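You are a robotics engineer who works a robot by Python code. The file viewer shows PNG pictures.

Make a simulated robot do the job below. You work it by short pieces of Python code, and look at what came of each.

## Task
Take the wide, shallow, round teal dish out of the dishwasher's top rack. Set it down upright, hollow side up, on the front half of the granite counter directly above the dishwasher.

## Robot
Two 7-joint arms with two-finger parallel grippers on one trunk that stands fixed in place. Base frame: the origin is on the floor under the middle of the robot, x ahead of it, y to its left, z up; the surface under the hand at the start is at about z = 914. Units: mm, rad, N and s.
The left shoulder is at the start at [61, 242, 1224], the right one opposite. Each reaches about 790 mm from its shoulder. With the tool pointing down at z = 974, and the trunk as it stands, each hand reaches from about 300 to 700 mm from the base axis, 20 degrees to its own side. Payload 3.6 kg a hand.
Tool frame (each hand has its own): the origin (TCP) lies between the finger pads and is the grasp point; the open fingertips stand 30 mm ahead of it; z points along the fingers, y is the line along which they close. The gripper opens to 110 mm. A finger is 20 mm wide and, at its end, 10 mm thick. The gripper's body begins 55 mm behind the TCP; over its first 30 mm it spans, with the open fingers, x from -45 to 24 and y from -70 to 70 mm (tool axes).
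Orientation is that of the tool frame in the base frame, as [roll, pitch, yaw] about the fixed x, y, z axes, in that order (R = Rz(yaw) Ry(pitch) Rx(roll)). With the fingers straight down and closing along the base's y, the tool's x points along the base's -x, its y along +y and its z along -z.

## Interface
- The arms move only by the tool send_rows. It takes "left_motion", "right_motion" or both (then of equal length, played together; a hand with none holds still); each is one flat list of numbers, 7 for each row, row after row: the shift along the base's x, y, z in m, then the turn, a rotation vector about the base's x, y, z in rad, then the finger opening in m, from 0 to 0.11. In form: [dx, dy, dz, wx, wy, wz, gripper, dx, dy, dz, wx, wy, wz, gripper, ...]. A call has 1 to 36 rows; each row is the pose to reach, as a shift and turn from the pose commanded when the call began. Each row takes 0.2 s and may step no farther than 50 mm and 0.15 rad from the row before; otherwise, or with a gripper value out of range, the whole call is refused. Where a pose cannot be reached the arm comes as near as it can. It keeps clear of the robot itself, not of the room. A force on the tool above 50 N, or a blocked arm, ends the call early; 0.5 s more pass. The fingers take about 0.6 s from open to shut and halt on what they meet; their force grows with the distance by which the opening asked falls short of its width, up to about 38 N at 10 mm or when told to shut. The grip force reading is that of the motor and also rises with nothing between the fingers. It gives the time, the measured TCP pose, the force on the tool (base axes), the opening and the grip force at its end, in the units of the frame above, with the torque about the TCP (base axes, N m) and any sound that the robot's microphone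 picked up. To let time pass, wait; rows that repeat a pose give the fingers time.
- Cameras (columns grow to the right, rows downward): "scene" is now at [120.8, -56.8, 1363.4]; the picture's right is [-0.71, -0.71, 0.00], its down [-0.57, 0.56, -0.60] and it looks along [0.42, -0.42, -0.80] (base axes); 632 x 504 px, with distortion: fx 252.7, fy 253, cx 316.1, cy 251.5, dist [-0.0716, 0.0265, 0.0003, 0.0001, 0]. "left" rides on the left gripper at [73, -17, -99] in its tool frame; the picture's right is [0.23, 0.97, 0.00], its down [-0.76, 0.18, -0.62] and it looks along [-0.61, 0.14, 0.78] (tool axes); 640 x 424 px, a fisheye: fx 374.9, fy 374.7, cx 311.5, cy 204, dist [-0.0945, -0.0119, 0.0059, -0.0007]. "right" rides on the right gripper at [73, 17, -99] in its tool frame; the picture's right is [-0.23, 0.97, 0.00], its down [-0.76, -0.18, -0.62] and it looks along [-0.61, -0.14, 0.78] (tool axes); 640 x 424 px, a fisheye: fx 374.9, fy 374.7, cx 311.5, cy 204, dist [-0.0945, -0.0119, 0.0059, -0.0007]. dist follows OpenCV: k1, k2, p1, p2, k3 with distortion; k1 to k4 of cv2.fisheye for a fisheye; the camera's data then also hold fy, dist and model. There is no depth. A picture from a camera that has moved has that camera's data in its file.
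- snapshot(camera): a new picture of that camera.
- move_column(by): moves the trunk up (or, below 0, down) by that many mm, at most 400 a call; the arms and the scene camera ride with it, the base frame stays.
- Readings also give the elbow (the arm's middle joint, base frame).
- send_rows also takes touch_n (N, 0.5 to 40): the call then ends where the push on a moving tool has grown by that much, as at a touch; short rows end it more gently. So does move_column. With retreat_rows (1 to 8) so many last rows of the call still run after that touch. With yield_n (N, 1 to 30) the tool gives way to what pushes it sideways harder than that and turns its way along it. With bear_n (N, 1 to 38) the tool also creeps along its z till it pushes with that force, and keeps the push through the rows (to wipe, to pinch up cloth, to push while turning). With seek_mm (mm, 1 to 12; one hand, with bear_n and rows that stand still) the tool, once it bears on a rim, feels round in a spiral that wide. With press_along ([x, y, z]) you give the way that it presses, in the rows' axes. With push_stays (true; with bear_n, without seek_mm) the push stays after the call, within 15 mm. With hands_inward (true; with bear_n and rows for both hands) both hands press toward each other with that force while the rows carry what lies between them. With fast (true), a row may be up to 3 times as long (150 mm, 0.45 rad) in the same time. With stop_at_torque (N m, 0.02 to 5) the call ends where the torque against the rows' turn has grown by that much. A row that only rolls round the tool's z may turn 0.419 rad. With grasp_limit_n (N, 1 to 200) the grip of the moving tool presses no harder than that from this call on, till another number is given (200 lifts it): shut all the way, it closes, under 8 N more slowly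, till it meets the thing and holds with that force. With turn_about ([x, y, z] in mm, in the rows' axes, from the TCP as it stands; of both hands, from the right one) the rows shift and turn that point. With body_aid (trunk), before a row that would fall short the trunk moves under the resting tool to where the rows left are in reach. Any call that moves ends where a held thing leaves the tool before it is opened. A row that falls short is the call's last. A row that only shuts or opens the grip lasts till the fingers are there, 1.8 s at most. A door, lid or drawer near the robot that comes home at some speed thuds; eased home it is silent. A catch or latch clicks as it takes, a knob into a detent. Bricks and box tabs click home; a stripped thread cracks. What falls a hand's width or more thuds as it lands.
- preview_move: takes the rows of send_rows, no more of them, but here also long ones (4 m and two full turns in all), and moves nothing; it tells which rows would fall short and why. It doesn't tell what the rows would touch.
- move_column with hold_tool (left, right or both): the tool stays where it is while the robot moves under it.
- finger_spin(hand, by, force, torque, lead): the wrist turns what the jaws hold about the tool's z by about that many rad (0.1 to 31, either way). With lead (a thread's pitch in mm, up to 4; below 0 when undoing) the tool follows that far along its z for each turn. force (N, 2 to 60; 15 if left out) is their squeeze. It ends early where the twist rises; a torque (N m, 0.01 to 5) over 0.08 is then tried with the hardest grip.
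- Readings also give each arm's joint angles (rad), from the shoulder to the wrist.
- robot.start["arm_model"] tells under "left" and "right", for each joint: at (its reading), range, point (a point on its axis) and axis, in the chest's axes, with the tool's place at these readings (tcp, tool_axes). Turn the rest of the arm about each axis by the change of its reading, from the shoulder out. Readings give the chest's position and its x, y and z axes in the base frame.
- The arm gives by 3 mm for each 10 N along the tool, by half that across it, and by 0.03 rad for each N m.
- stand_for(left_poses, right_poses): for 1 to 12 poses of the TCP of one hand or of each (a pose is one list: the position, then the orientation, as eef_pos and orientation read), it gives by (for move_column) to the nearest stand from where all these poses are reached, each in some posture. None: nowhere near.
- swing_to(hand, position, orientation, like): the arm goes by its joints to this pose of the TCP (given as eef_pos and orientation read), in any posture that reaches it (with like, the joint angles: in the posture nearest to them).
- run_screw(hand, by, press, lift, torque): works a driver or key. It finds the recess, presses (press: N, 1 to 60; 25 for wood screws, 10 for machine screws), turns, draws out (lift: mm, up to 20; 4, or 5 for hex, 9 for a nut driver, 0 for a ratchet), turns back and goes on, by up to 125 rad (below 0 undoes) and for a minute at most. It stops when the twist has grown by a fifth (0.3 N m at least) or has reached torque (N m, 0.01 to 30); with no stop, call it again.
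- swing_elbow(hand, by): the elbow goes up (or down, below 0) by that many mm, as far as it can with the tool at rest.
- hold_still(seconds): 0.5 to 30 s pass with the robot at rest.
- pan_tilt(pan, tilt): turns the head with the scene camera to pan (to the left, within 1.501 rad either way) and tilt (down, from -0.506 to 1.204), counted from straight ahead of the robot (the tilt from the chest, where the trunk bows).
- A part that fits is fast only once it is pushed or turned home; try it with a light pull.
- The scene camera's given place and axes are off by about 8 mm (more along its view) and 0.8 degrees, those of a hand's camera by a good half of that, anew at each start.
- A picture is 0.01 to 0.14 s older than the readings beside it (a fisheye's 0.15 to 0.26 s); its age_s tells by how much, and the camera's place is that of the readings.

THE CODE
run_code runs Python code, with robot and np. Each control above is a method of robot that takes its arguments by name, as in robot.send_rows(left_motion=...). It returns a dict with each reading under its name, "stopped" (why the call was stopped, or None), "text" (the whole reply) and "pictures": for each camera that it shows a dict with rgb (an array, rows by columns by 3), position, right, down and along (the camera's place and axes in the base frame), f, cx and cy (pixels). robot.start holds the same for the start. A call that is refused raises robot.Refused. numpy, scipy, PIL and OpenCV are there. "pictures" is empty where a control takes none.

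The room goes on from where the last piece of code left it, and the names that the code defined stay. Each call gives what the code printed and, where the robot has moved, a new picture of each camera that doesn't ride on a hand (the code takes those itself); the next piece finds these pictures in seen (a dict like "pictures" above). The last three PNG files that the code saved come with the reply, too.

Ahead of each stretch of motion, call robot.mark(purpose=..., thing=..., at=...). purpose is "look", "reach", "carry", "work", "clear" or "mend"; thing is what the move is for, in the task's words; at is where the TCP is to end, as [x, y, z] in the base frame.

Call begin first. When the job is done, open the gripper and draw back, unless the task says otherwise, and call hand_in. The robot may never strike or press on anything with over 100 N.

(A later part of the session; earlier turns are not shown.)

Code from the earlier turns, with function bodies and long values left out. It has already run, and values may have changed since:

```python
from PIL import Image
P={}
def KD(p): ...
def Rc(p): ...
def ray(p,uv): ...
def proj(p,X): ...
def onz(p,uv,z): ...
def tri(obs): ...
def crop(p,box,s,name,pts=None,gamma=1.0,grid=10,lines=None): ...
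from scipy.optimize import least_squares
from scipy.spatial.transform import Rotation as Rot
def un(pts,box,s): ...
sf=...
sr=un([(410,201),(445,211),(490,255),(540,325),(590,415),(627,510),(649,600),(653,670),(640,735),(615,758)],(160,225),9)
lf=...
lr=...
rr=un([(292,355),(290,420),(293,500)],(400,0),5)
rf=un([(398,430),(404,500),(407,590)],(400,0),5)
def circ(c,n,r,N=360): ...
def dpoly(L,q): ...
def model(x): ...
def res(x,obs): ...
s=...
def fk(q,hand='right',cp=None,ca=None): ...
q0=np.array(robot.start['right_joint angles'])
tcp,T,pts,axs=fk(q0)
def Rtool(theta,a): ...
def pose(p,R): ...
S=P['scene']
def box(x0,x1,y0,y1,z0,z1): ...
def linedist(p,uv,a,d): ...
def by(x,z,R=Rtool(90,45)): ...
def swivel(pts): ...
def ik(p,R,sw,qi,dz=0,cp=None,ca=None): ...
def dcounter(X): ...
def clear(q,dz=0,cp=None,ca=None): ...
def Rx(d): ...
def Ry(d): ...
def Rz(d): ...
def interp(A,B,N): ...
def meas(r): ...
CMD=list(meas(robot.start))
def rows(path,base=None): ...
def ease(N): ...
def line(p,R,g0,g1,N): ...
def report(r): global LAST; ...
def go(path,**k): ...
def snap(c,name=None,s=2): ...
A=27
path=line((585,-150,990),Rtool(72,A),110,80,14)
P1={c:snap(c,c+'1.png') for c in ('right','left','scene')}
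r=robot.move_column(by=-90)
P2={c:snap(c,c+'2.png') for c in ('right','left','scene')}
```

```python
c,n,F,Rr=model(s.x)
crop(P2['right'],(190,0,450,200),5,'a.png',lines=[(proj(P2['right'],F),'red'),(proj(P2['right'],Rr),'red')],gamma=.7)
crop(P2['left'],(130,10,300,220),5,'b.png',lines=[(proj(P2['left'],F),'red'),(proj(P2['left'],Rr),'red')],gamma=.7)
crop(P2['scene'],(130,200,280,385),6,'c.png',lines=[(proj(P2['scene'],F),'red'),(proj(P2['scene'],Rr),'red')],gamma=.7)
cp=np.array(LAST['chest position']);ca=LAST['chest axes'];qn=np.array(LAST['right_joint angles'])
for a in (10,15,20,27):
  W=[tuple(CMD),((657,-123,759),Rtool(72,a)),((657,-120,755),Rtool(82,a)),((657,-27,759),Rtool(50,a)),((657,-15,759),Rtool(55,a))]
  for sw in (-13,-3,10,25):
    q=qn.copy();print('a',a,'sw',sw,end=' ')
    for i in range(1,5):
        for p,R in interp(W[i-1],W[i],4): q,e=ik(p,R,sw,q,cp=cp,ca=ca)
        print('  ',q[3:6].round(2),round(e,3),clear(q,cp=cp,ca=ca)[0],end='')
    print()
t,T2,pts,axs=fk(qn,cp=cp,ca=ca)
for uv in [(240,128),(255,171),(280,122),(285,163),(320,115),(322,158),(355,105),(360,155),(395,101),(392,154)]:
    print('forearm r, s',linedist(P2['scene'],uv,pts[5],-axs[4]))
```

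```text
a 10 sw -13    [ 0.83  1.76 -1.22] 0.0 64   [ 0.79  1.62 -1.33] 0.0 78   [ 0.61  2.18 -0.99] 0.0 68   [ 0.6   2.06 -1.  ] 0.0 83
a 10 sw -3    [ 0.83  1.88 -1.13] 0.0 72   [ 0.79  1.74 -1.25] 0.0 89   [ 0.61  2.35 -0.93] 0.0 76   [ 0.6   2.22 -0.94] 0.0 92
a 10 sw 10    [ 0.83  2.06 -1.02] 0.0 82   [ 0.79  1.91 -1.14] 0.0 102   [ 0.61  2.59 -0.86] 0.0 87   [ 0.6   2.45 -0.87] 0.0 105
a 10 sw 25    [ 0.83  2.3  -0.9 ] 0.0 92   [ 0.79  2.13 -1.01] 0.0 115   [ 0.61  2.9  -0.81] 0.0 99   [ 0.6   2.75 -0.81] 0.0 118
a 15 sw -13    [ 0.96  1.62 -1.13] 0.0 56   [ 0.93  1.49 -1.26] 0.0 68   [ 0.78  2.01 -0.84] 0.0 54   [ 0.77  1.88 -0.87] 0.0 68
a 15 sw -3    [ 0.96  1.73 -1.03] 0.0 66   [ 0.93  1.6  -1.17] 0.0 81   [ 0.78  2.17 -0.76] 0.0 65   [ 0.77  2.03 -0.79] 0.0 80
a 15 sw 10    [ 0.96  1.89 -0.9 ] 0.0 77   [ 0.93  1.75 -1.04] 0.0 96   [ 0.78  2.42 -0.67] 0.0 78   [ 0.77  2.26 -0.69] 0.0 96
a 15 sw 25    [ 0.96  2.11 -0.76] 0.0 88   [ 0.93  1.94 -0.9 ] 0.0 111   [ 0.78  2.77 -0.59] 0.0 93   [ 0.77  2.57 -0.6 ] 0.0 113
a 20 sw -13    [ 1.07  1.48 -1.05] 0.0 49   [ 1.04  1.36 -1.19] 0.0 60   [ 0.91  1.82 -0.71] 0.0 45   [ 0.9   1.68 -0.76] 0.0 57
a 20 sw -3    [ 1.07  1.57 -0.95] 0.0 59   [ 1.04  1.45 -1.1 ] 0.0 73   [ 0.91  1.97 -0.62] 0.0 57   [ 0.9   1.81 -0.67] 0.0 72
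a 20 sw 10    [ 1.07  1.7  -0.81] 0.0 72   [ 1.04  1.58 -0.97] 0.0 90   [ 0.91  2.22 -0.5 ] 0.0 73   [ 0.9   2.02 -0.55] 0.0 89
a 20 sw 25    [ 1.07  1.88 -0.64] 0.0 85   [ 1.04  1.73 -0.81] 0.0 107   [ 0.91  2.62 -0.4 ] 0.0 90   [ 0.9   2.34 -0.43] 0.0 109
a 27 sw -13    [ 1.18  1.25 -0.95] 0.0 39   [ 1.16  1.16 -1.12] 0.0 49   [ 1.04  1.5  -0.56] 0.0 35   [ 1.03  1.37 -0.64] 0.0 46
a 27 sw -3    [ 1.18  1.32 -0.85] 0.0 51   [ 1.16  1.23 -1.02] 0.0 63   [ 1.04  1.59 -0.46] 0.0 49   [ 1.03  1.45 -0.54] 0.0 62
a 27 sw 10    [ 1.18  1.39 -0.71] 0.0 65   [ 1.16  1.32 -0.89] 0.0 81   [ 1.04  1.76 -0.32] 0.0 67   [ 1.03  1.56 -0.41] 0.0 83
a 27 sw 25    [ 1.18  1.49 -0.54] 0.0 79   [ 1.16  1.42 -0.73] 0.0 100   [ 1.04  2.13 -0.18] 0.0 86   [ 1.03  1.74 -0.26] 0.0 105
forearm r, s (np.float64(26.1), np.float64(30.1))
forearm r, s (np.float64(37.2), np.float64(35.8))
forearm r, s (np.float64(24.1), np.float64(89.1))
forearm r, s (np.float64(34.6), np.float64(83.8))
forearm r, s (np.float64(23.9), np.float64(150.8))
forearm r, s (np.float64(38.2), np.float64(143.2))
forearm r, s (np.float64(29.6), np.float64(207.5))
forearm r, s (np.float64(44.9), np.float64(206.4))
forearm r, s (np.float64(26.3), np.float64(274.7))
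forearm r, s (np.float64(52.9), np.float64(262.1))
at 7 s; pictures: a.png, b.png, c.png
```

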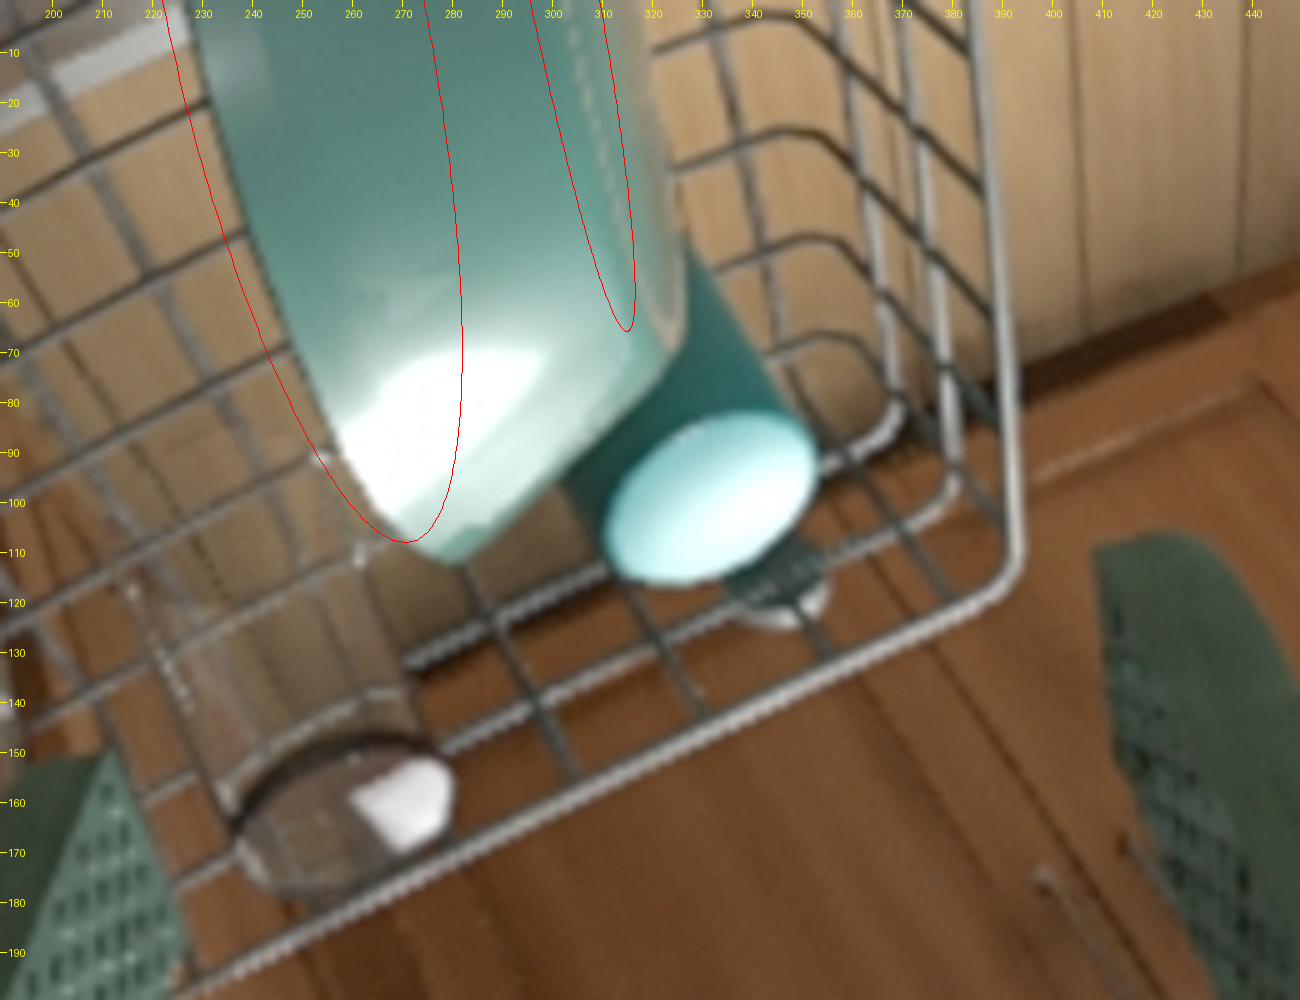

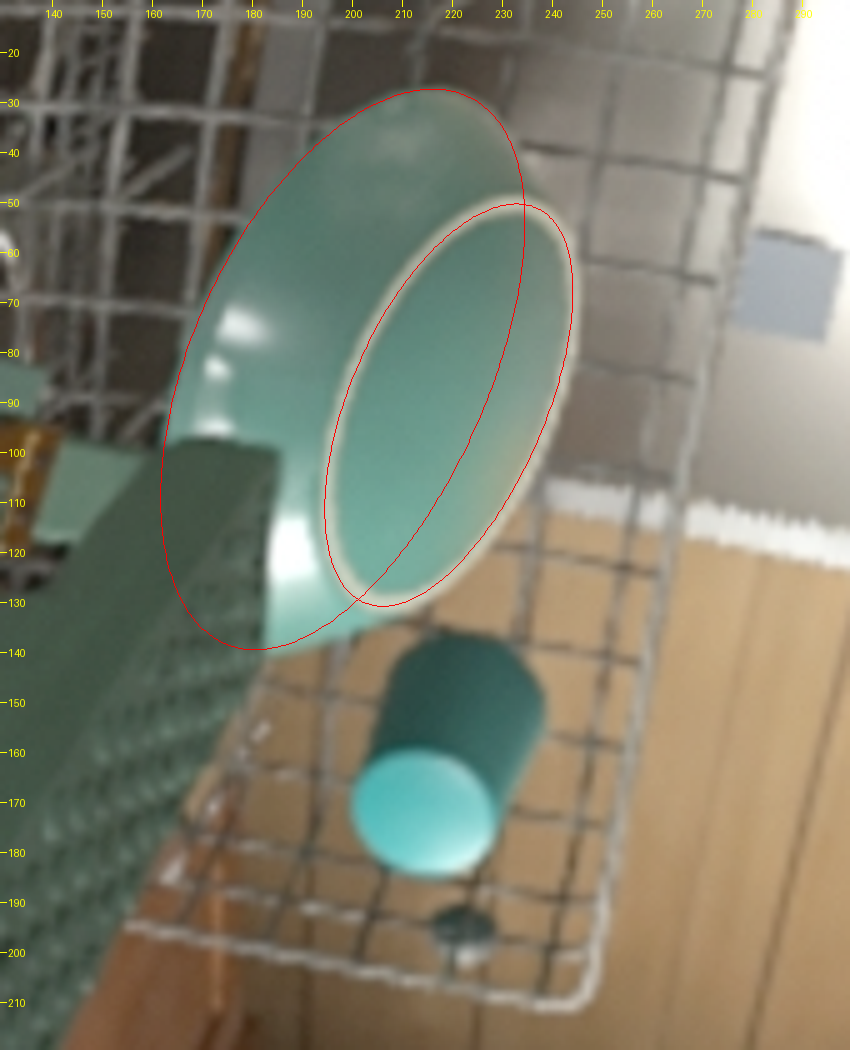

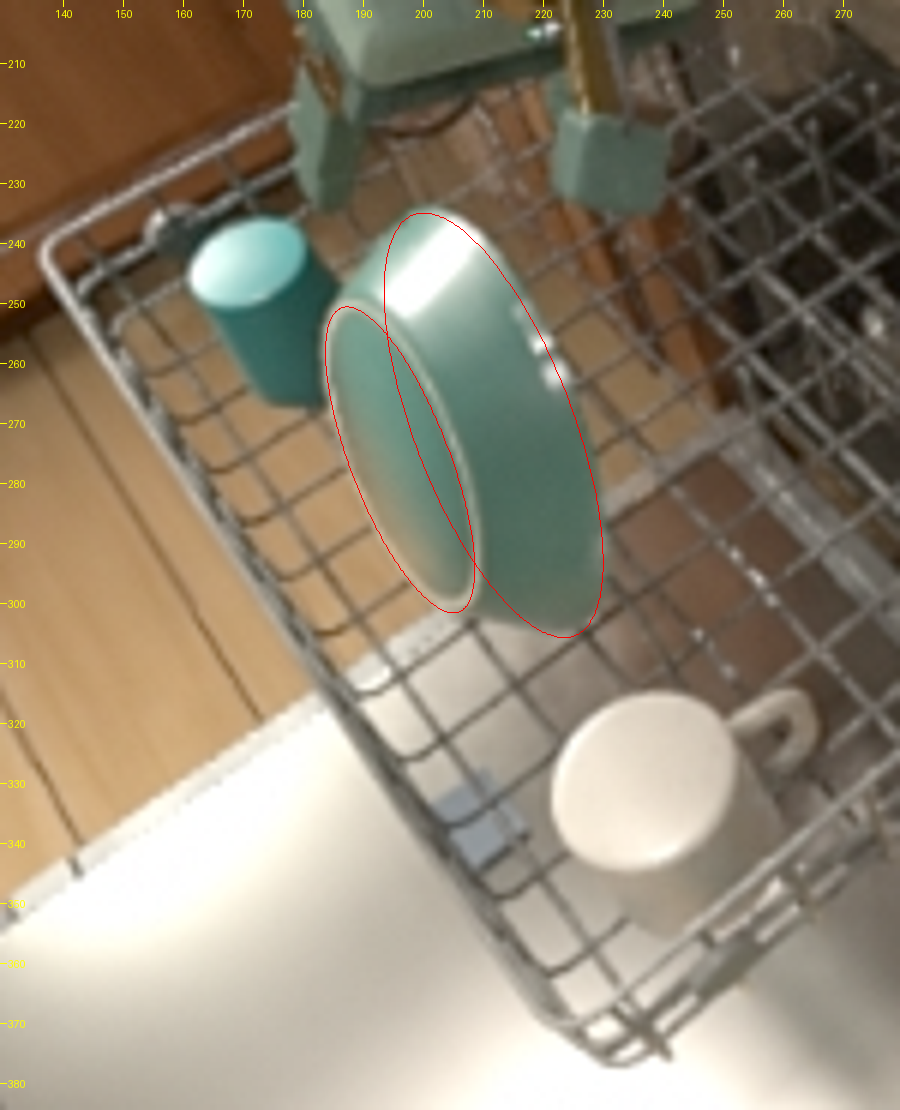

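```python
def corr(p,d):
    R=Rc(p);R2=R@Rot.from_rotvec(np.radians(d[3:])).as_matrix()
    q=dict(p);q['position']=p['position']+R@d[:3];q['right'],q['down'],q['along']=R2.T;return q
bR=(190,0);bL=(130,10);bS=(130,200)
OB=[('scene',P['scene'],'f',sf),('scene',P['scene'],'r',sr),('left',P['left'],'f',lf),('left',P['left'],'r',lr),('right',P['right'],'r',rr),('right',P['right'],'f',rf),
('right',P2['right'],'r',un([(191,10),(212,100),(247,230),(292,350),(340,450),(385,517),(420,550),(450,564)],bR,5)),
('right',P2['right'],'f',un([(568,20),(600,155),(632,265),(660,335),(675,343),(683,290),(678,200),(660,80)],bR,5)),
('right',P1['right'],'r',un([(431,4),(447,45),(470,85),(503,111)],(0,0),2)),
('left',P2['left'],'f',un([(515,202),(450,229),(385,310),(345,400),(328,500),(340,570),(385,603),(450,572),(510,495),(555,395),(573,300),(560,230)],bL,5)),
('left',P2['left'],'r',un([(435,87),(370,108),(300,165),(240,240),(190,335),(165,415),(490,113)],bL,5)),
('scene',P2['scene'],'f',un([(350,302),(327,350),(338,430),(375,525),(420,590),(452,607),(477,560),(462,470),(425,380),(388,325)],bS,6)),
('scene',P2['scene'],'r',un([(430,208),(475,232),(525,300),(570,395),(597,490),(604,560),(592,618),(565,636)],bS,6))]
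PT={'cup':[('scene',P['scene'],un([(165,262)],(160,225),9)[0]),('left',P['left'],un([(378,876)],(160,5),6)[0]),('right',P2['right'],un([(711,499)],bR,5)[0]),('right',P1['right'],(303,59)),('left',P2['left'],un([(423,812)],bL,5)[0]),('scene',P2['scene'],un([(248,261)],bS,6)[0])],
'mug':[('scene',P['scene'],un([(490,710)],(140,190),5)[0]),('right',P['right'],un([(360,136)],(400,0),5)[0]),('scene',P2['scene'],un([(644,780)],bS,6)[0])],
'corner':[('scene',P['scene'],un([(38,314)],(140,190),5)[0]),('left',P['left'],un([(862,930)],(80,0),5)[0]),('right',P2['right'],un([(1010,580)],bR,5)[0]),('right',P1['right'],(360.5,76)),('left',P2['left'],un([(584,1000)],bL,5)[0]),('scene',P2['scene'],un([(46,255)],bS,6)[0])],
'glass':[('scene',P['scene'],un([(320,195)],(140,190),5)[0]),('right',P['right'],(429,211)),('right',P2['right'],un([(345,818)],bR,5)[0]),('right',P1['right'],(237,113.5))],
'door':[('scene',P['scene'],(124,361.5)),('left',P['left'],(377,130)),('right',P['right'],(532,113))],
'soap':[('left',P['left'],(288.5,59.5)),('right',P['right'],(449,74)),('left',P2['left'],un([(783,286)],bL,5)[0]),('scene',P2['scene'],un([(478,822)],bS,6)[0])]}
pS,RS=meas(robot.start);p2,R2=meas(LAST)
pL=np.array(robot.start['left_eef_pos']);RL=Rot.from_euler('xyz',robot.start['left_orientation']).as_matrix()
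KN=[('scene',P['scene'],pS+RS@[0,60,30],un([(130,618)],(280,0),4)[0]),('scene',P['scene'],pS+RS@[0,-60,30],un([(340,510)],(280,0),4)[0]),
    ('scene',P2['scene'],p2+R2@[0,45,30],un([(328,200)],bS,6)[0])]
names=list(PT);CI={'scene':0,'left':1,'right':2}
sig=np.array([[5,5,8,.5,.5,.5],[3,3,4,.3,.3,.3],[3,3,4,.3,.3,.3]])
def resb(x):
    D=x[8:26].reshape(3,6);c,n,F,R=model(x);o=[(D/sig).ravel()]
    for cam,p,k,q in OB: o.append(dpoly(proj(corr(p,D[CI[cam]]),F if k=='f' else R),q)/.8)
    for i,nm in enumerate(names):
        for cam,p,uv in PT[nm]: o.append((proj(corr(p,D[CI[cam]]),x[26+3*i:29+3*i])-uv)/.8)
    for cam,p,X,uv in KN: o.append((proj(corr(p,D[CI[cam]]),X)-uv)/1.2)
    return np.concatenate(o)
x0=np.r_[s.x,np.zeros(18),np.concatenate([tri([(p,uv) for _,p,uv in PT[nm]])[0] for nm in names])]
B=least_squares(resb,x0,x_scale='jac');print(B.x[:8],np.sqrt((B.fun**2).mean()));DC=B.x[8:26].reshape(3,6);print(DC)
print(dict(zip(names,B.x[26:].reshape(-1,3).round())))
C=lambda cam,p:corr(p,DC[CI[cam]])
c,n,F,Rr=model(B.x);print('n',n,'lean',np.degrees(np.arcsin(-n[2])),'top',Rr[Rr[:,2].argmax()],'bottom',Rr[Rr[:,2].argmin()])
zc=B.x[26+3*2+2]
print('front wire',onz(C('right',P['right']),[(510.5,70),(511,130)],zc),onz(C('left',P['left']),[(277,60),(266,115)],zc),onz(C('right',P2['right']),[(384,5),(390,70)],zc))
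print('edge',onz(C('right',P['right']),[(366,0),(386,120),(402,250)],914))
print('crumbs',onz(C('right',P['right']),[(252,79),(225,104),(228,139),(243,147),(290,131),(308,116),(299,88)],914))
pc=C('right',P2['right']);crop(pc,(190,0,450,200),4,'a.png',lines=[(proj(pc,F),'red'),(proj(pc,Rr),'red')]+[(proj(pc,e@R2.T+p2),'yellow') for e in box(-10,10,40,50,0,30)+box(-10,10,-50,-40,0,30)],gamma=.7)
```

```text
[646.227 -68.842 694.829  -0.001  -0.412  72.239  41.432 105.188] 0.5695066641964057
[[-2.158 -4.989  3.513  0.125 -0.66  -0.455]
 [-1.701  2.568 -4.135  0.056  0.079 -0.066]
 [ 2.864  0.657 -5.414 -0.608  0.376 -0.048]]
{'cup': array([835., -69., 667.]), 'mug': array([455., -67., 670.]), 'corner': array([904.,   8., 682.]), 'glass': array([ 844., -186.,  700.]), 'door': array([934., 394., 177.]), 'soap': array([743.,  33., 194.])}
n [-0.001 -0.925 -0.381] lean 22.376277345525427 top [ 646.456 -147.198  776.324] bottom [645.913 -67.111 581.789]
front wire [[543.897   8.773 682.159]
 [680.237  12.288 682.159]] [[605.014  10.145 682.159]
 [725.033  11.396 682.159]] [[702.141   9.366 682.159]
 [808.508  10.226 682.159]]
edge [[ 351.463 -281.284  914.   ]
 [ 494.338 -282.999  914.   ]
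 [ 712.112 -280.431  914.   ]]
crumbs [[ 413.034 -415.892  914.   ]
 [ 433.65  -454.046  914.   ]
 [ 477.681 -465.503  914.   ]
 [ 492.691 -451.529  914.   ]
 [ 485.486 -392.343  914.   ]
 [ 471.511 -368.169  914.   ]
 [ 436.043 -369.811  914.   ]]
at 7 s; pictures: a.png
```

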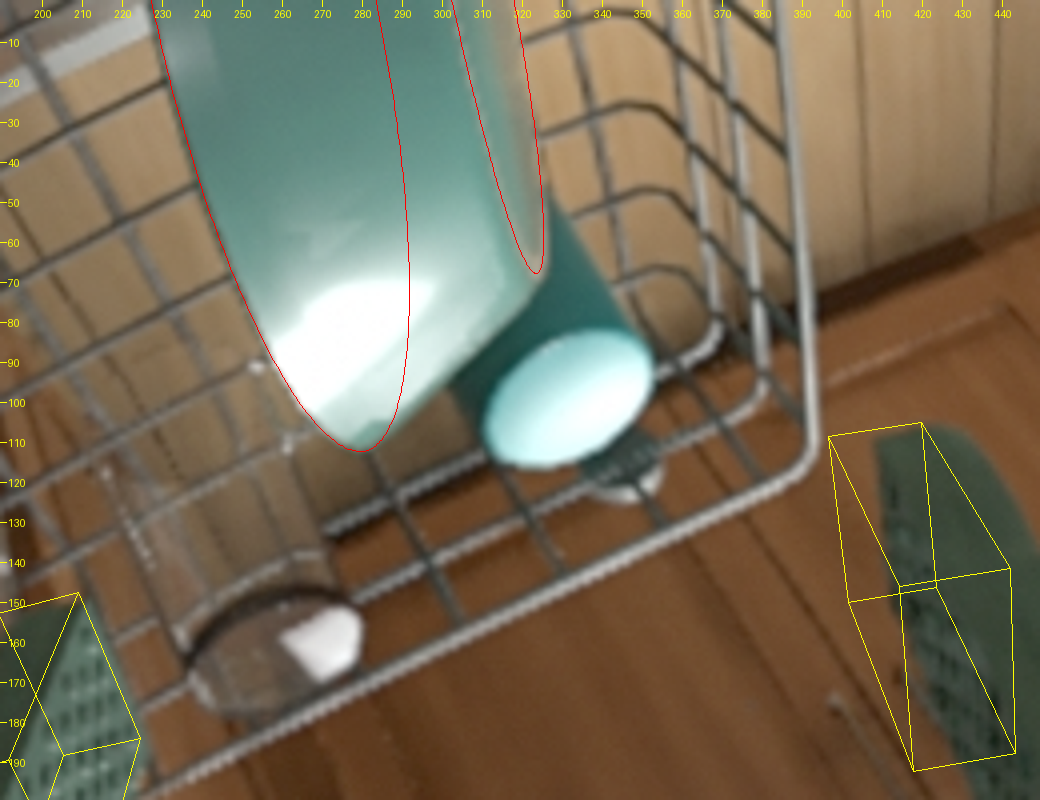

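```python
FT=[('right',P2['right'],p2,R2,80,[(408.5,109),(412,150),(211.5,149),(227,185)]),
    ('right',P['right'],pS,RS,110,[(444,104),(446,141),(181.5,158),(197,192)]),
    ('left',P['left'],pL,RL,110.3,[(458.5,159),(441.5,192),(185,99),(182,139)])]
def resc(x):
    D=x[8:26].reshape(3,6);o=[resb(x[:-3]),x[-3:]/[.7,.7,1.]]
    for cam,p,t,R,w,uv in FT:
        X=np.array([[sx*(10+x[-3]),sy*(w/2+x[-2]),30+x[-1]] for sy in (1,-1) for sx in (1,-1)])@R.T+t
        o.append((proj(corr(p,D[CI[cam]]),X)-uv).ravel()/1.5)
    return np.concatenate(o)
B=least_squares(resc,np.r_[B.x,0,0,0],x_scale='jac');print(B.x[:8],np.sqrt((B.fun**2).mean()),B.x[-3:]);DC=B.x[8:26].reshape(3,6);print(DC)
print('sd',np.sqrt(np.diag(np.linalg.inv(B.jac.T@B.jac)))[:8]);print(B.fun[-24:].round(1))
print(dict(zip(names,B.x[26:-3].reshape(-1,3).round())))
c,n,F,Rr=model(B.x);print('n',n,'lean',np.degrees(np.arcsin(-n[2])),'top',Rr[Rr[:,2].argmax()],'bottom',Rr[Rr[:,2].argmin()])
zc=B.x[26+3*2+2];zf=Rr[:,2].min()
print('front wire',onz(C('right',P['right']),[(510.5,70),(511,130)],zc),onz(C('right',P2['right']),[(384,5),(390,70)],zc))
print('rail',onz(C('right',P['right']),(440,46),zf),[onz(C('right',P['right']),(454.5,58),z) for z in (640,660,680)])
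print('floor wires',onz(C('right',P['right']),[(431,54),(448,53),(465,52),(481,52)],zf))
print('edge',onz(C('right',P['right']),[(366,0),(386,120),(402,250)],914))
```

```text
[649.823 -71.766 690.434  -0.001  -0.41   72.168  41.902 105.067] 0.6595246877627832 [-0.637  1.212 -0.609]
[[-3.157 -4.693  5.849  0.26  -0.506 -0.453]
 [-3.643  1.192  2.329  0.041 -0.081 -0.164]
 [-0.555  0.44  -3.275 -0.67   0.275  0.071]]
sd [2.237 0.684 2.227 0.004 0.006 0.528 0.551 0.618]
[ 0.9  0.3  1.3 -1.   1.3  0.4  0.9 -0.4 -1.2 -0.  -1.1  1.5 -1.8 -0.  -1.4 -0.5 -0.4 -0.9 -0.4  0.1  0.5 -0.1  0.4  0.8]
{'cup': array([838., -72., 663.]), 'mug': array([458., -70., 666.]), 'corner': array([906.,   5., 679.]), 'glass': array([ 849., -190.,  694.]), 'door': array([937., 388., 176.]), 'soap': array([746.,  28., 190.])}
n [-0.001 -0.925 -0.379] lean 22.29537344235878 top [ 650.026 -150.396  771.749] bottom [649.514 -70.675 577.326]
front wire [[546.301   4.998 679.276]
 [683.017   8.226 679.276]] [[704.256   6.346 679.276]
 [810.877   6.926 679.276]]
rail [ 519.807 -111.234  577.326] [array([ 527.547, -103.056,  640.   ]), array([ 520.383, -110.04 ,  660.   ]), array([ 513.219, -117.023,  680.   ])]
floor wires [[ 535.742 -133.335  577.326]
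 [ 537.237  -95.005  577.326]
 [ 538.133  -54.987  577.326]
 [ 540.599  -15.646  577.326]]
edge [[ 352.065 -285.351  914.   ]
 [ 494.344 -287.429  914.   ]
 [ 711.436 -285.435  914.   ]]
at 7 s; pictures: none, as the robot has not moved
```

```python
A=15;BOT=np.array([649.7,-70.7,577.3]);LEAN=22.3;DIA=210.1
def stage(lam,th,margin=8,depth=6):
    u=np.array([0,-np.sin(np.radians(lam)),np.cos(np.radians(lam))])
    rim=BOT+u*(DIA-2.5);R=Rtool(th,A);mu=max(0,th-(37-lam))
    w=min(50,(30+depth)*np.tan(np.radians(mu))+5)+margin
    return rim+R[:,1]*(w/2-2.5-margin/2)+R[:,2]*depth+[-4.5,0,0],R,w
pG,RG,wG=stage(LEAN,75);pF,RF,wF=stage(-12,49);print(pG,wG,pF,wF)
for sw in (-13,-3):
    q=qn.copy();o=[]
    for t in np.linspace(0,1,6):
        p,R,w=stage(LEAN+(-12-LEAN)*t,75-26*t);q,e=ik(p,R,sw,q,cp=cp,ca=ca);o.append((clear(q,cp=cp,ca=ca)[0],round(w)))
    print(sw,o)
path=line(pG-RG[:,2]*60,RG,80,72,10)
print(robot.preview_move(right_motion=rows(path+[(pG,RG,72),(pF,RF,10)]))['text'])
r=go(path)
P3={c:snap(c) for c in ('right','left','scene')}
c,n,F,Rr=model(B.x)
for cam,bx,sc in (('right',(100,0,560,320),3),('left',(40,0,340,240),4),('scene',(100,100,420,400),4)):
    pc=C(cam,P3[cam]);crop(pc,bx,sc,cam+'3.png',lines=[(proj(pc,F),'red'),(proj(pc,Rr),'red')],gamma=.75,grid=20)
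```

```text
[ 646.753 -126.242  769.599] 58 [646.753 -23.735 775.989] 13.0
-13 [(62, 58), (66, 53), (65, 39), (63, 29), (59, 21), (54, 13)]
-3 [(74, 58), (78, 53), (78, 39), (75, 29), (71, 21), (66, 13)]
every row is in reach
t: 9.3
left_eef_pos: [473.7, 47.9, 1167.3]
right_eef_pos: [631.3, -143.0, 825.0]
right_orientation: [2.865, 0.252, 3.071]
right_wrist_force: [0.1, -0.2, -0.1]
right_ft_torque: [0.01, -0.02, -0.02]
right_width: 71.2
right_gripper_force: 0.2
right_joint angles: [1.484, 0.529, -1.517, 1.319, 1.684, -1.232, 1.18]
right_elbow: [364.9, -371.2, 1051.8]
right joints allow a turn about the tool's z of: [1.745, -4.189]
trunk travel left (down, up): [-249.0, 514.0]
chest position: [72.3, -0.7, 1134.5]
chest axes: [[0.9801, 0.0, -0.1984], [0.0, 1.0, 0.0001], [0.1984, -0.0001, 0.9801]]
head pan, tilt: [-0.782, 0.929]
swivel -4 axis clearance (107, 116)
at 9 s; pictures: scene, right3.png, left3.png, scene3.png
```

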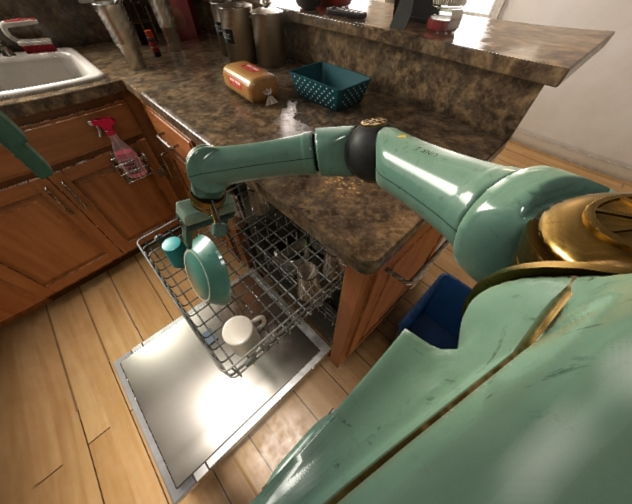

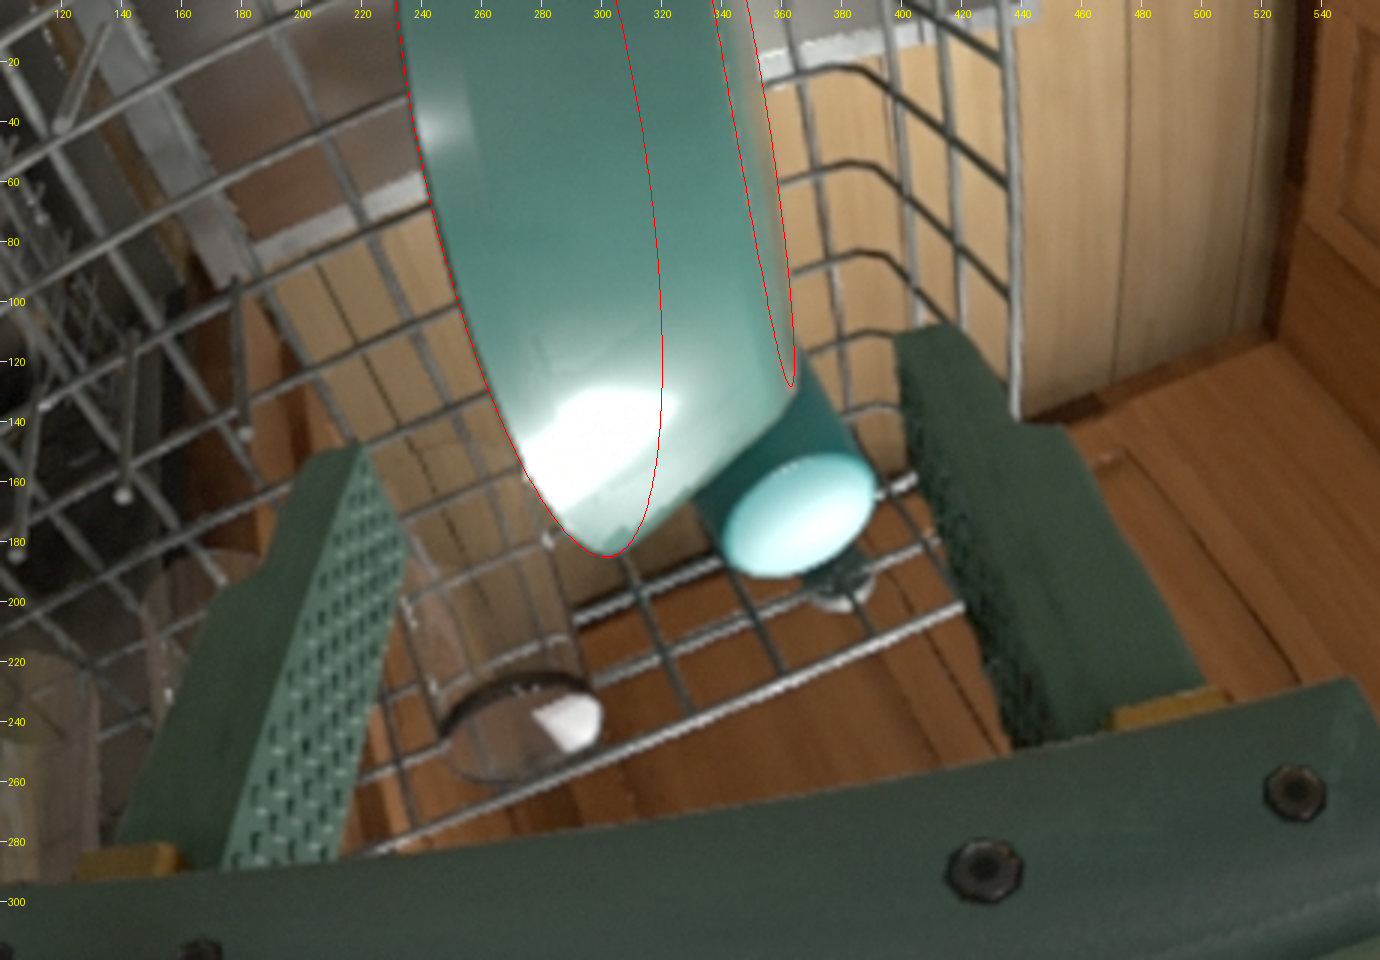

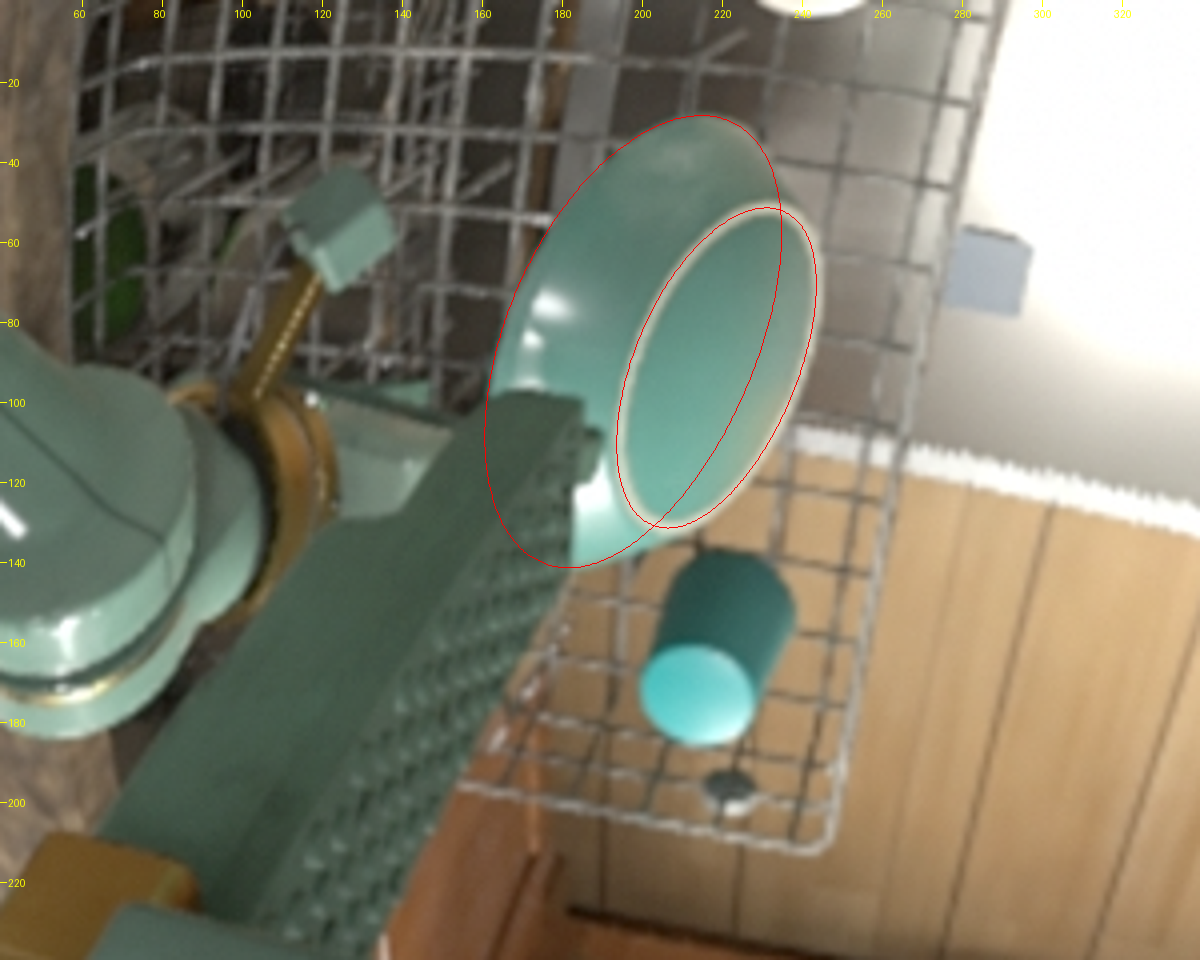

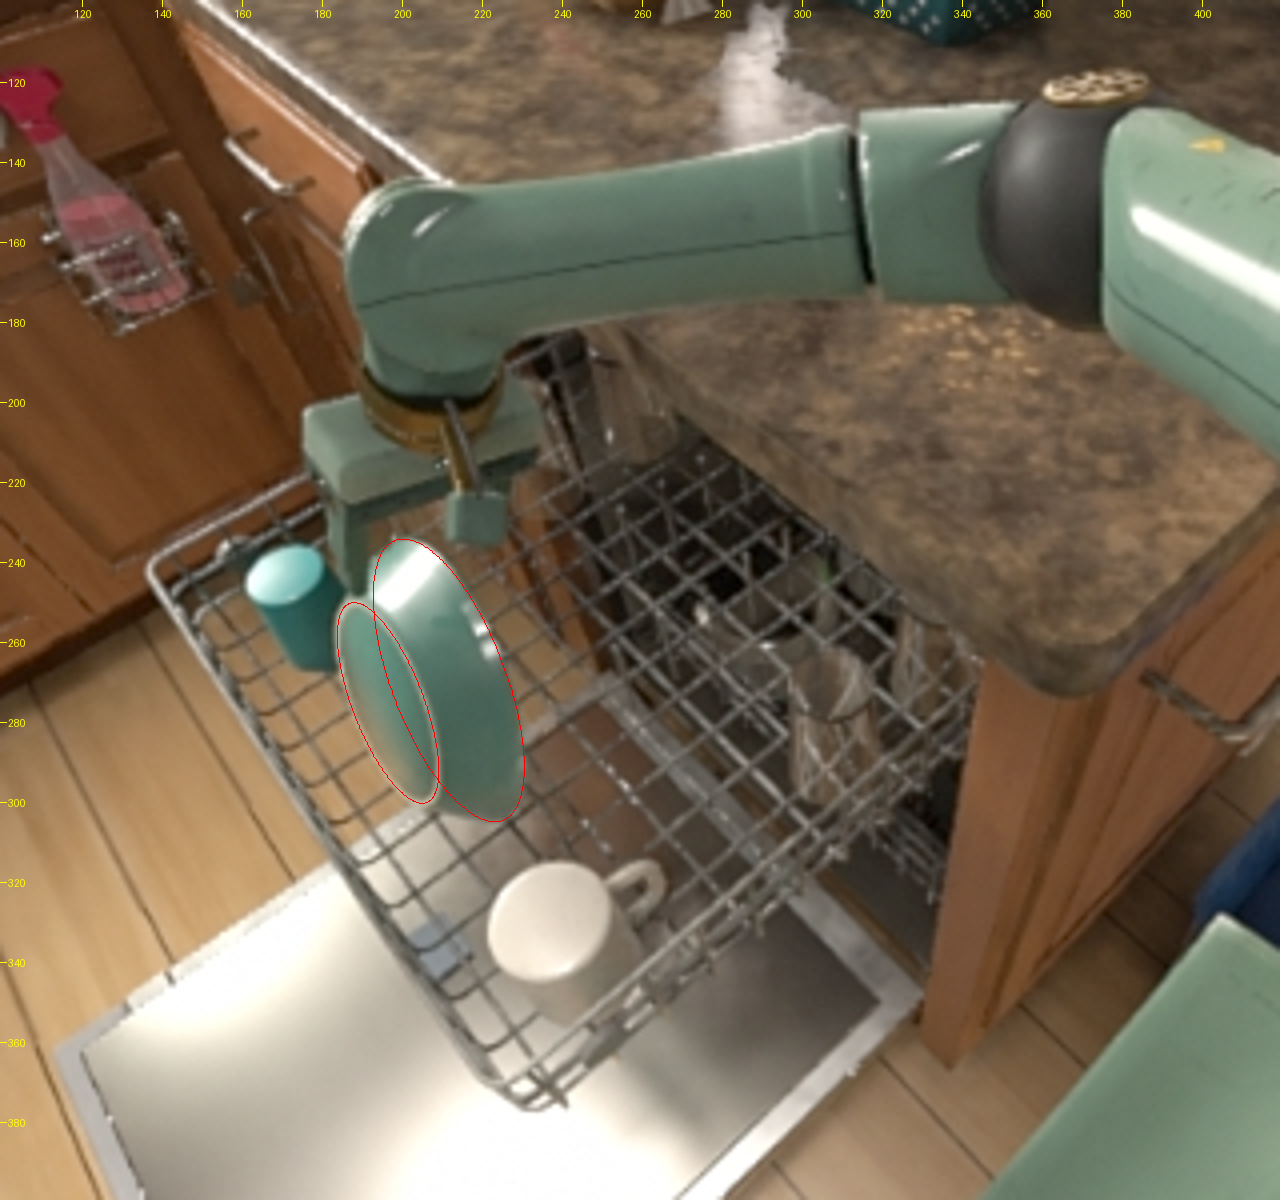

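```python
robot.mark(purpose='reach',thing='teal dish',at=[float(v) for v in pF.round()])
path=line(pG,RG,72,68,6)
for t in ease(16):
    path.append(stage(LEAN+(-12-LEAN)*t,75-26*t))
print([round(g) for _,_,g in path])
r=go(path,touch_n=12)
P4={c:snap(c) for c in ('right','left','scene')}
def dish_at(lam):
    l=np.radians(lam);u=np.array([0,-np.sin(l),np.cos(l)]);n=np.array([0,-np.cos(l),-np.sin(l)]);cr=BOT+u*105.05
    return circ(cr-41.9*n,n,72.2),circ(cr,n,105.05)
F,Rr=dish_at(-12)
for cam,bx,sc in (('right',(100,0,560,320),3),('left',(80,0,380,240),4),('scene',(100,100,420,400),4)):
    pc=C(cam,P4[cam]);crop(pc,bx,sc,cam+'4.png',lines=[(proj(pc,F),'red'),(proj(pc,Rr),'red')],gamma=.75,grid=20)
```

```text
[72, 71, 70, 69, 68, 68, 58, 58, 58, 58, 51, 45, 39, 34, 29, 25, 22, 19, 16, 14, 13, 13]
t: 16.7
left_eef_pos: [473.7, 47.8, 1167.3]
right_eef_pos: [646.4, -26.1, 776.8]
right_orientation: [2.407, 0.196, 2.967]
right_wrist_force: [-0.7, -0.1, 0.3]
right_ft_torque: [0.01, 0.03, -0.01]
right_width: 13.3
right_gripper_force: 0.0
right_joint angles: [1.241, 0.269, -1.292, 0.955, 1.834, -0.89, 0.73]
right_elbow: [359.6, -297.1, 985.1]
right joints allow a turn about the tool's z of: [2.793, -3.665]
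trunk travel left (down, up): [-249.0, 514.0]
chest position: [71.9, -0.7, 1136.1]
chest axes: [[0.9802, -0.0002, -0.1978], [0.0002, 1.0, 0.0], [0.1978, 0.0, 0.9802]]
head pan, tilt: [-0.782, 0.929]
swivel -20 axis clearance (44, 140)
at 17 s; pictures: scene, right4.png, left4.png, scene4.png
```

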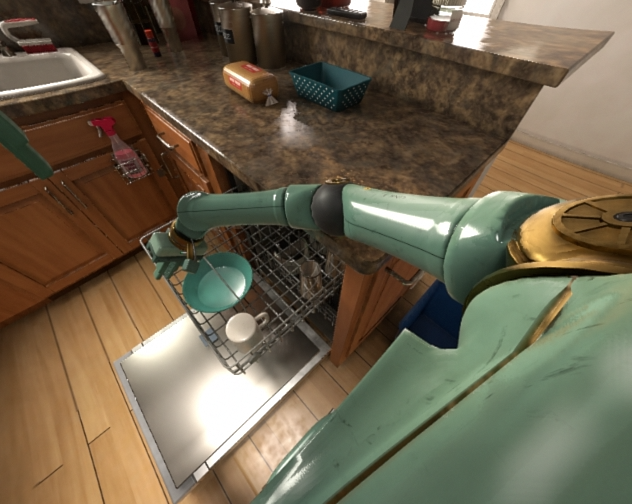

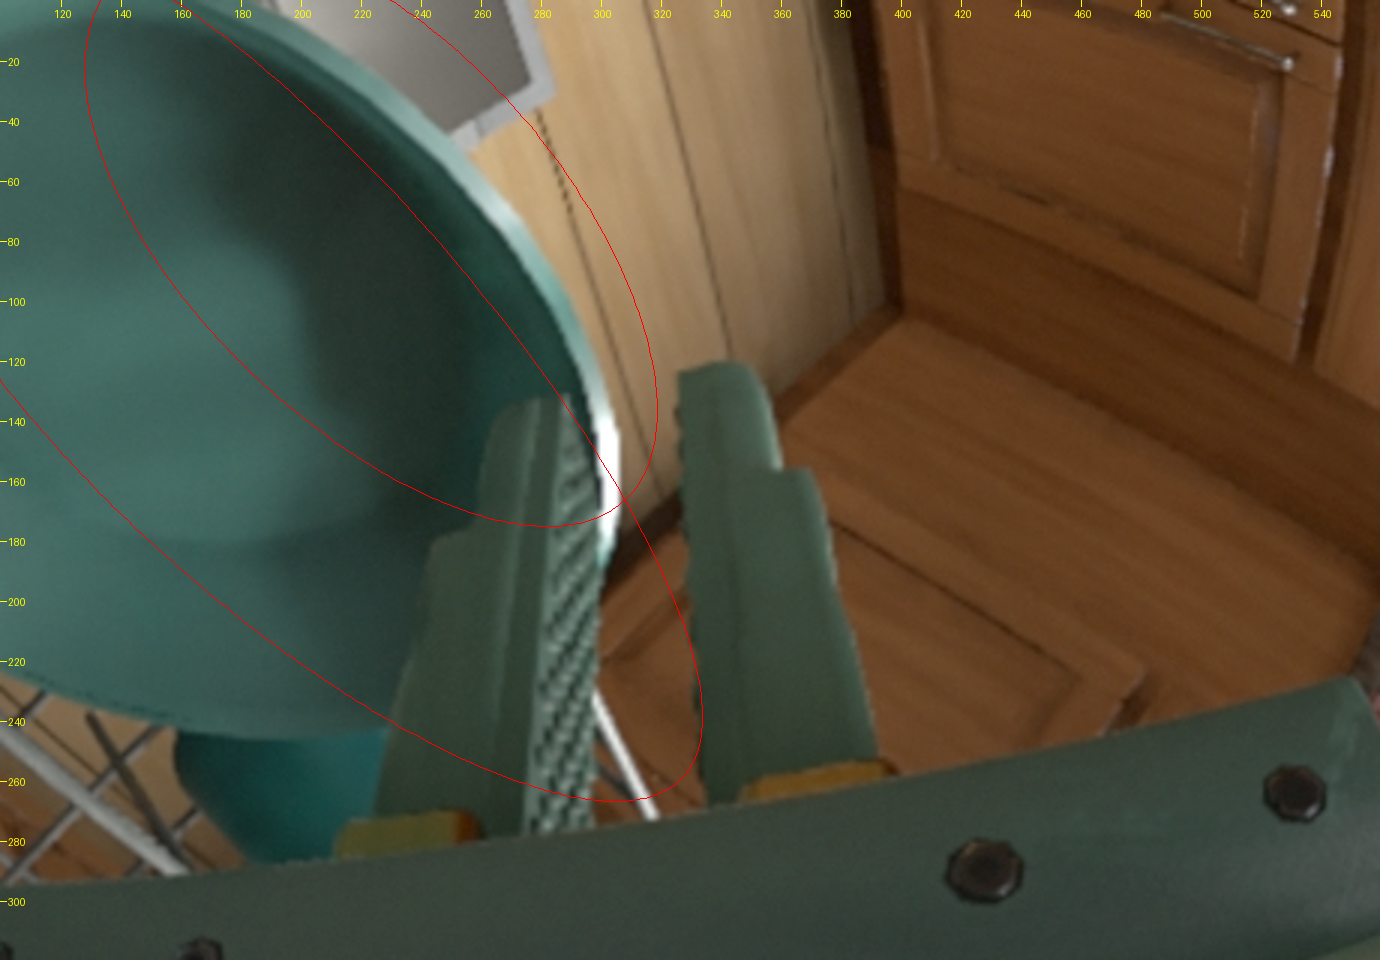

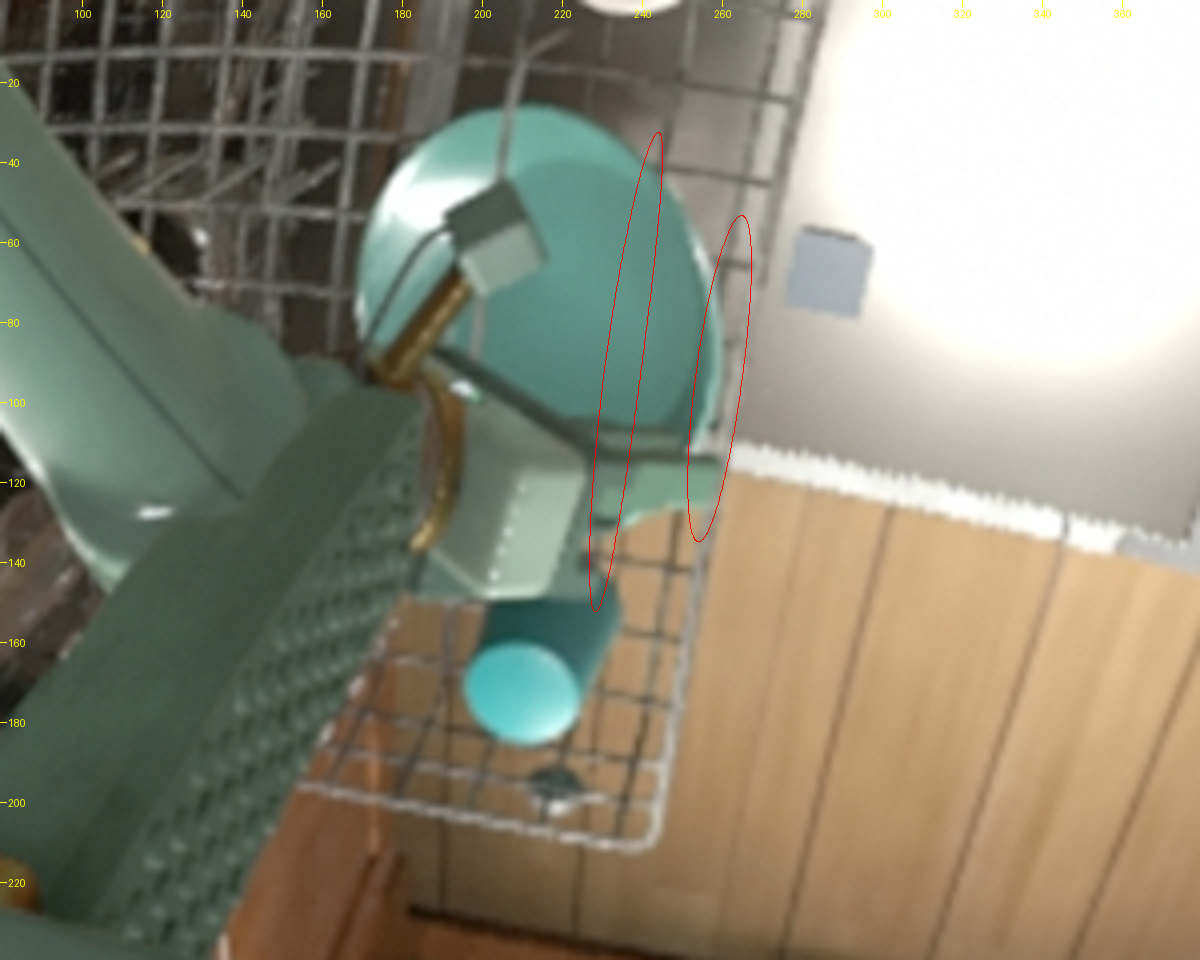

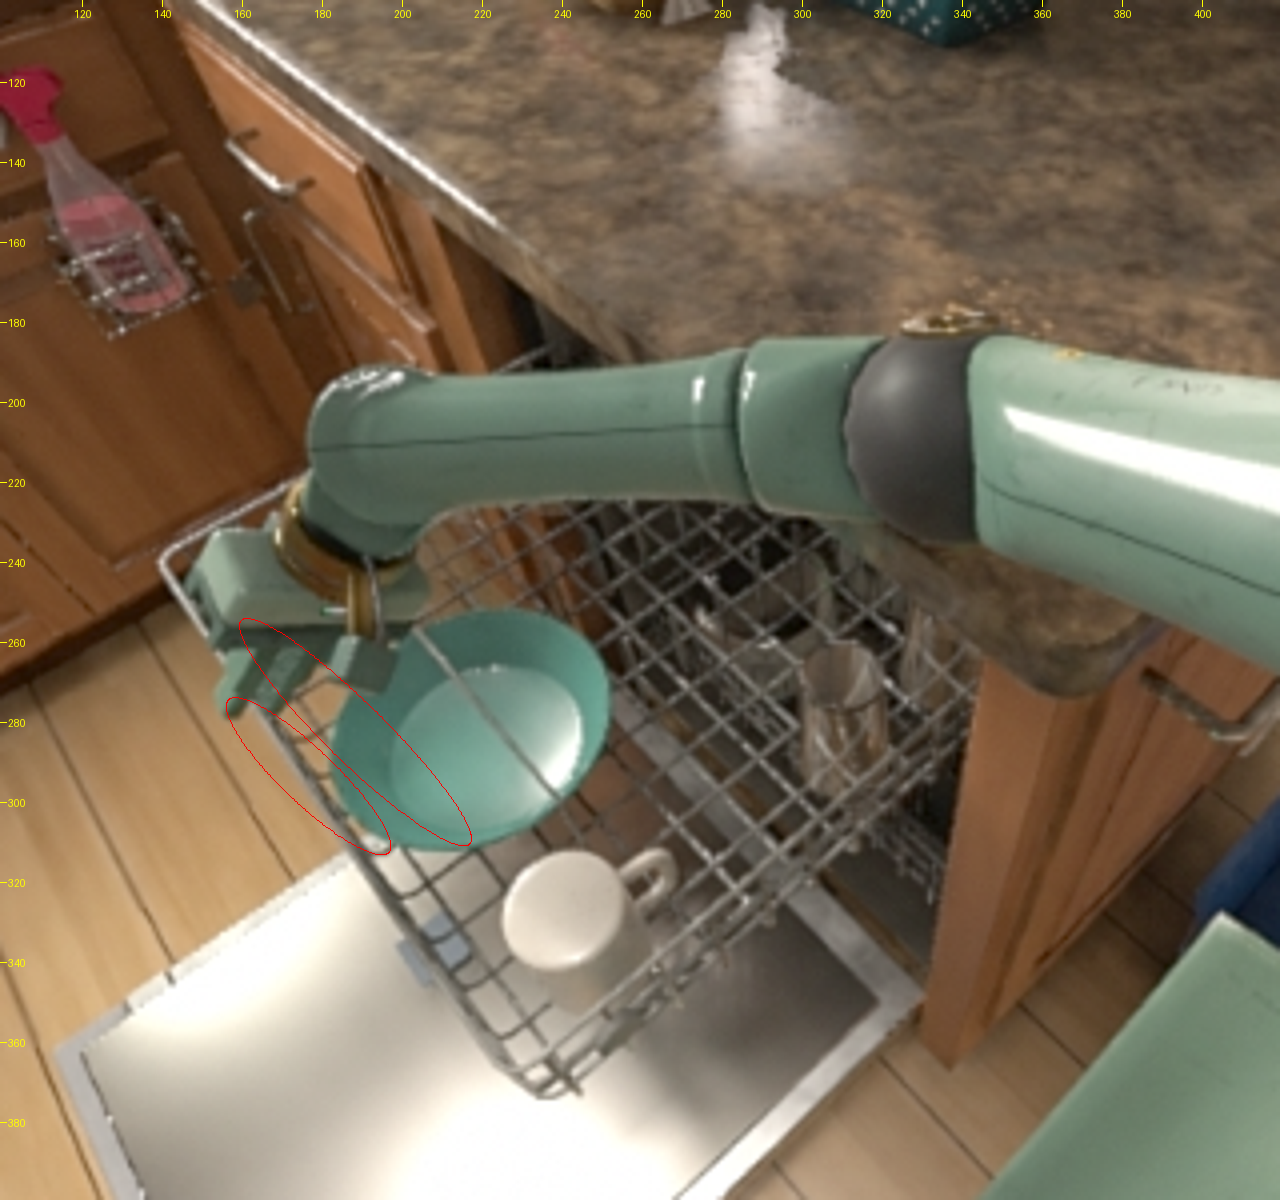

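```python
crop(P4['right'],(0,0,340,310),4,'a.png',gamma=.65,grid=20)
crop(P4['left'],(140,0,300,220),6,'b.png',gamma=.75)
crop(P4['scene'],(130,220,350,385),6,'c.png',gamma=.7)
print(LAST['text'])
```

```text
t: 16.7
left_eef_pos: [473.7, 47.8, 1167.3]
left_orientation: [3.141, 0.0, 3.141]
left_wrist_force: [0.1, 0.2, -0.4]
left_ft_torque: [0.0, 0.02, -0.02]
left_width: 110.4
left_gripper_force: 0.1
left_joint angles: [2.374, 0.288, -1.67, 1.471, 2.861, -2.107, 1.913]
left_elbow: [345.3, 301.5, 1301.5]
right_eef_pos: [646.4, -26.1, 776.8]
right_orientation: [2.407, 0.196, 2.967]
right_wrist_force: [-0.7, -0.1, 0.3]
right_ft_torque: [0.01, 0.03, -0.01]
right_width: 13.3
right_gripper_force: 0.0
right_joint angles: [1.241, 0.269, -1.292, 0.955, 1.834, -0.89, 0.73]
right_elbow: [359.6, -297.1, 985.1]
right joints allow a turn about the tool's z of: [2.793, -3.665]
trunk travel left (down, up): [-249.0, 514.0]
chest position: [71.9, -0.7, 1136.1]
chest axes: [[0.9802, -0.0002, -0.1978], [0.0002, 1.0, 0.0], [0.1978, 0.0, 0.9802]]
head pan, tilt: [-0.782, 0.929]
at 17 s; pictures: a.png, b.png, c.png
```

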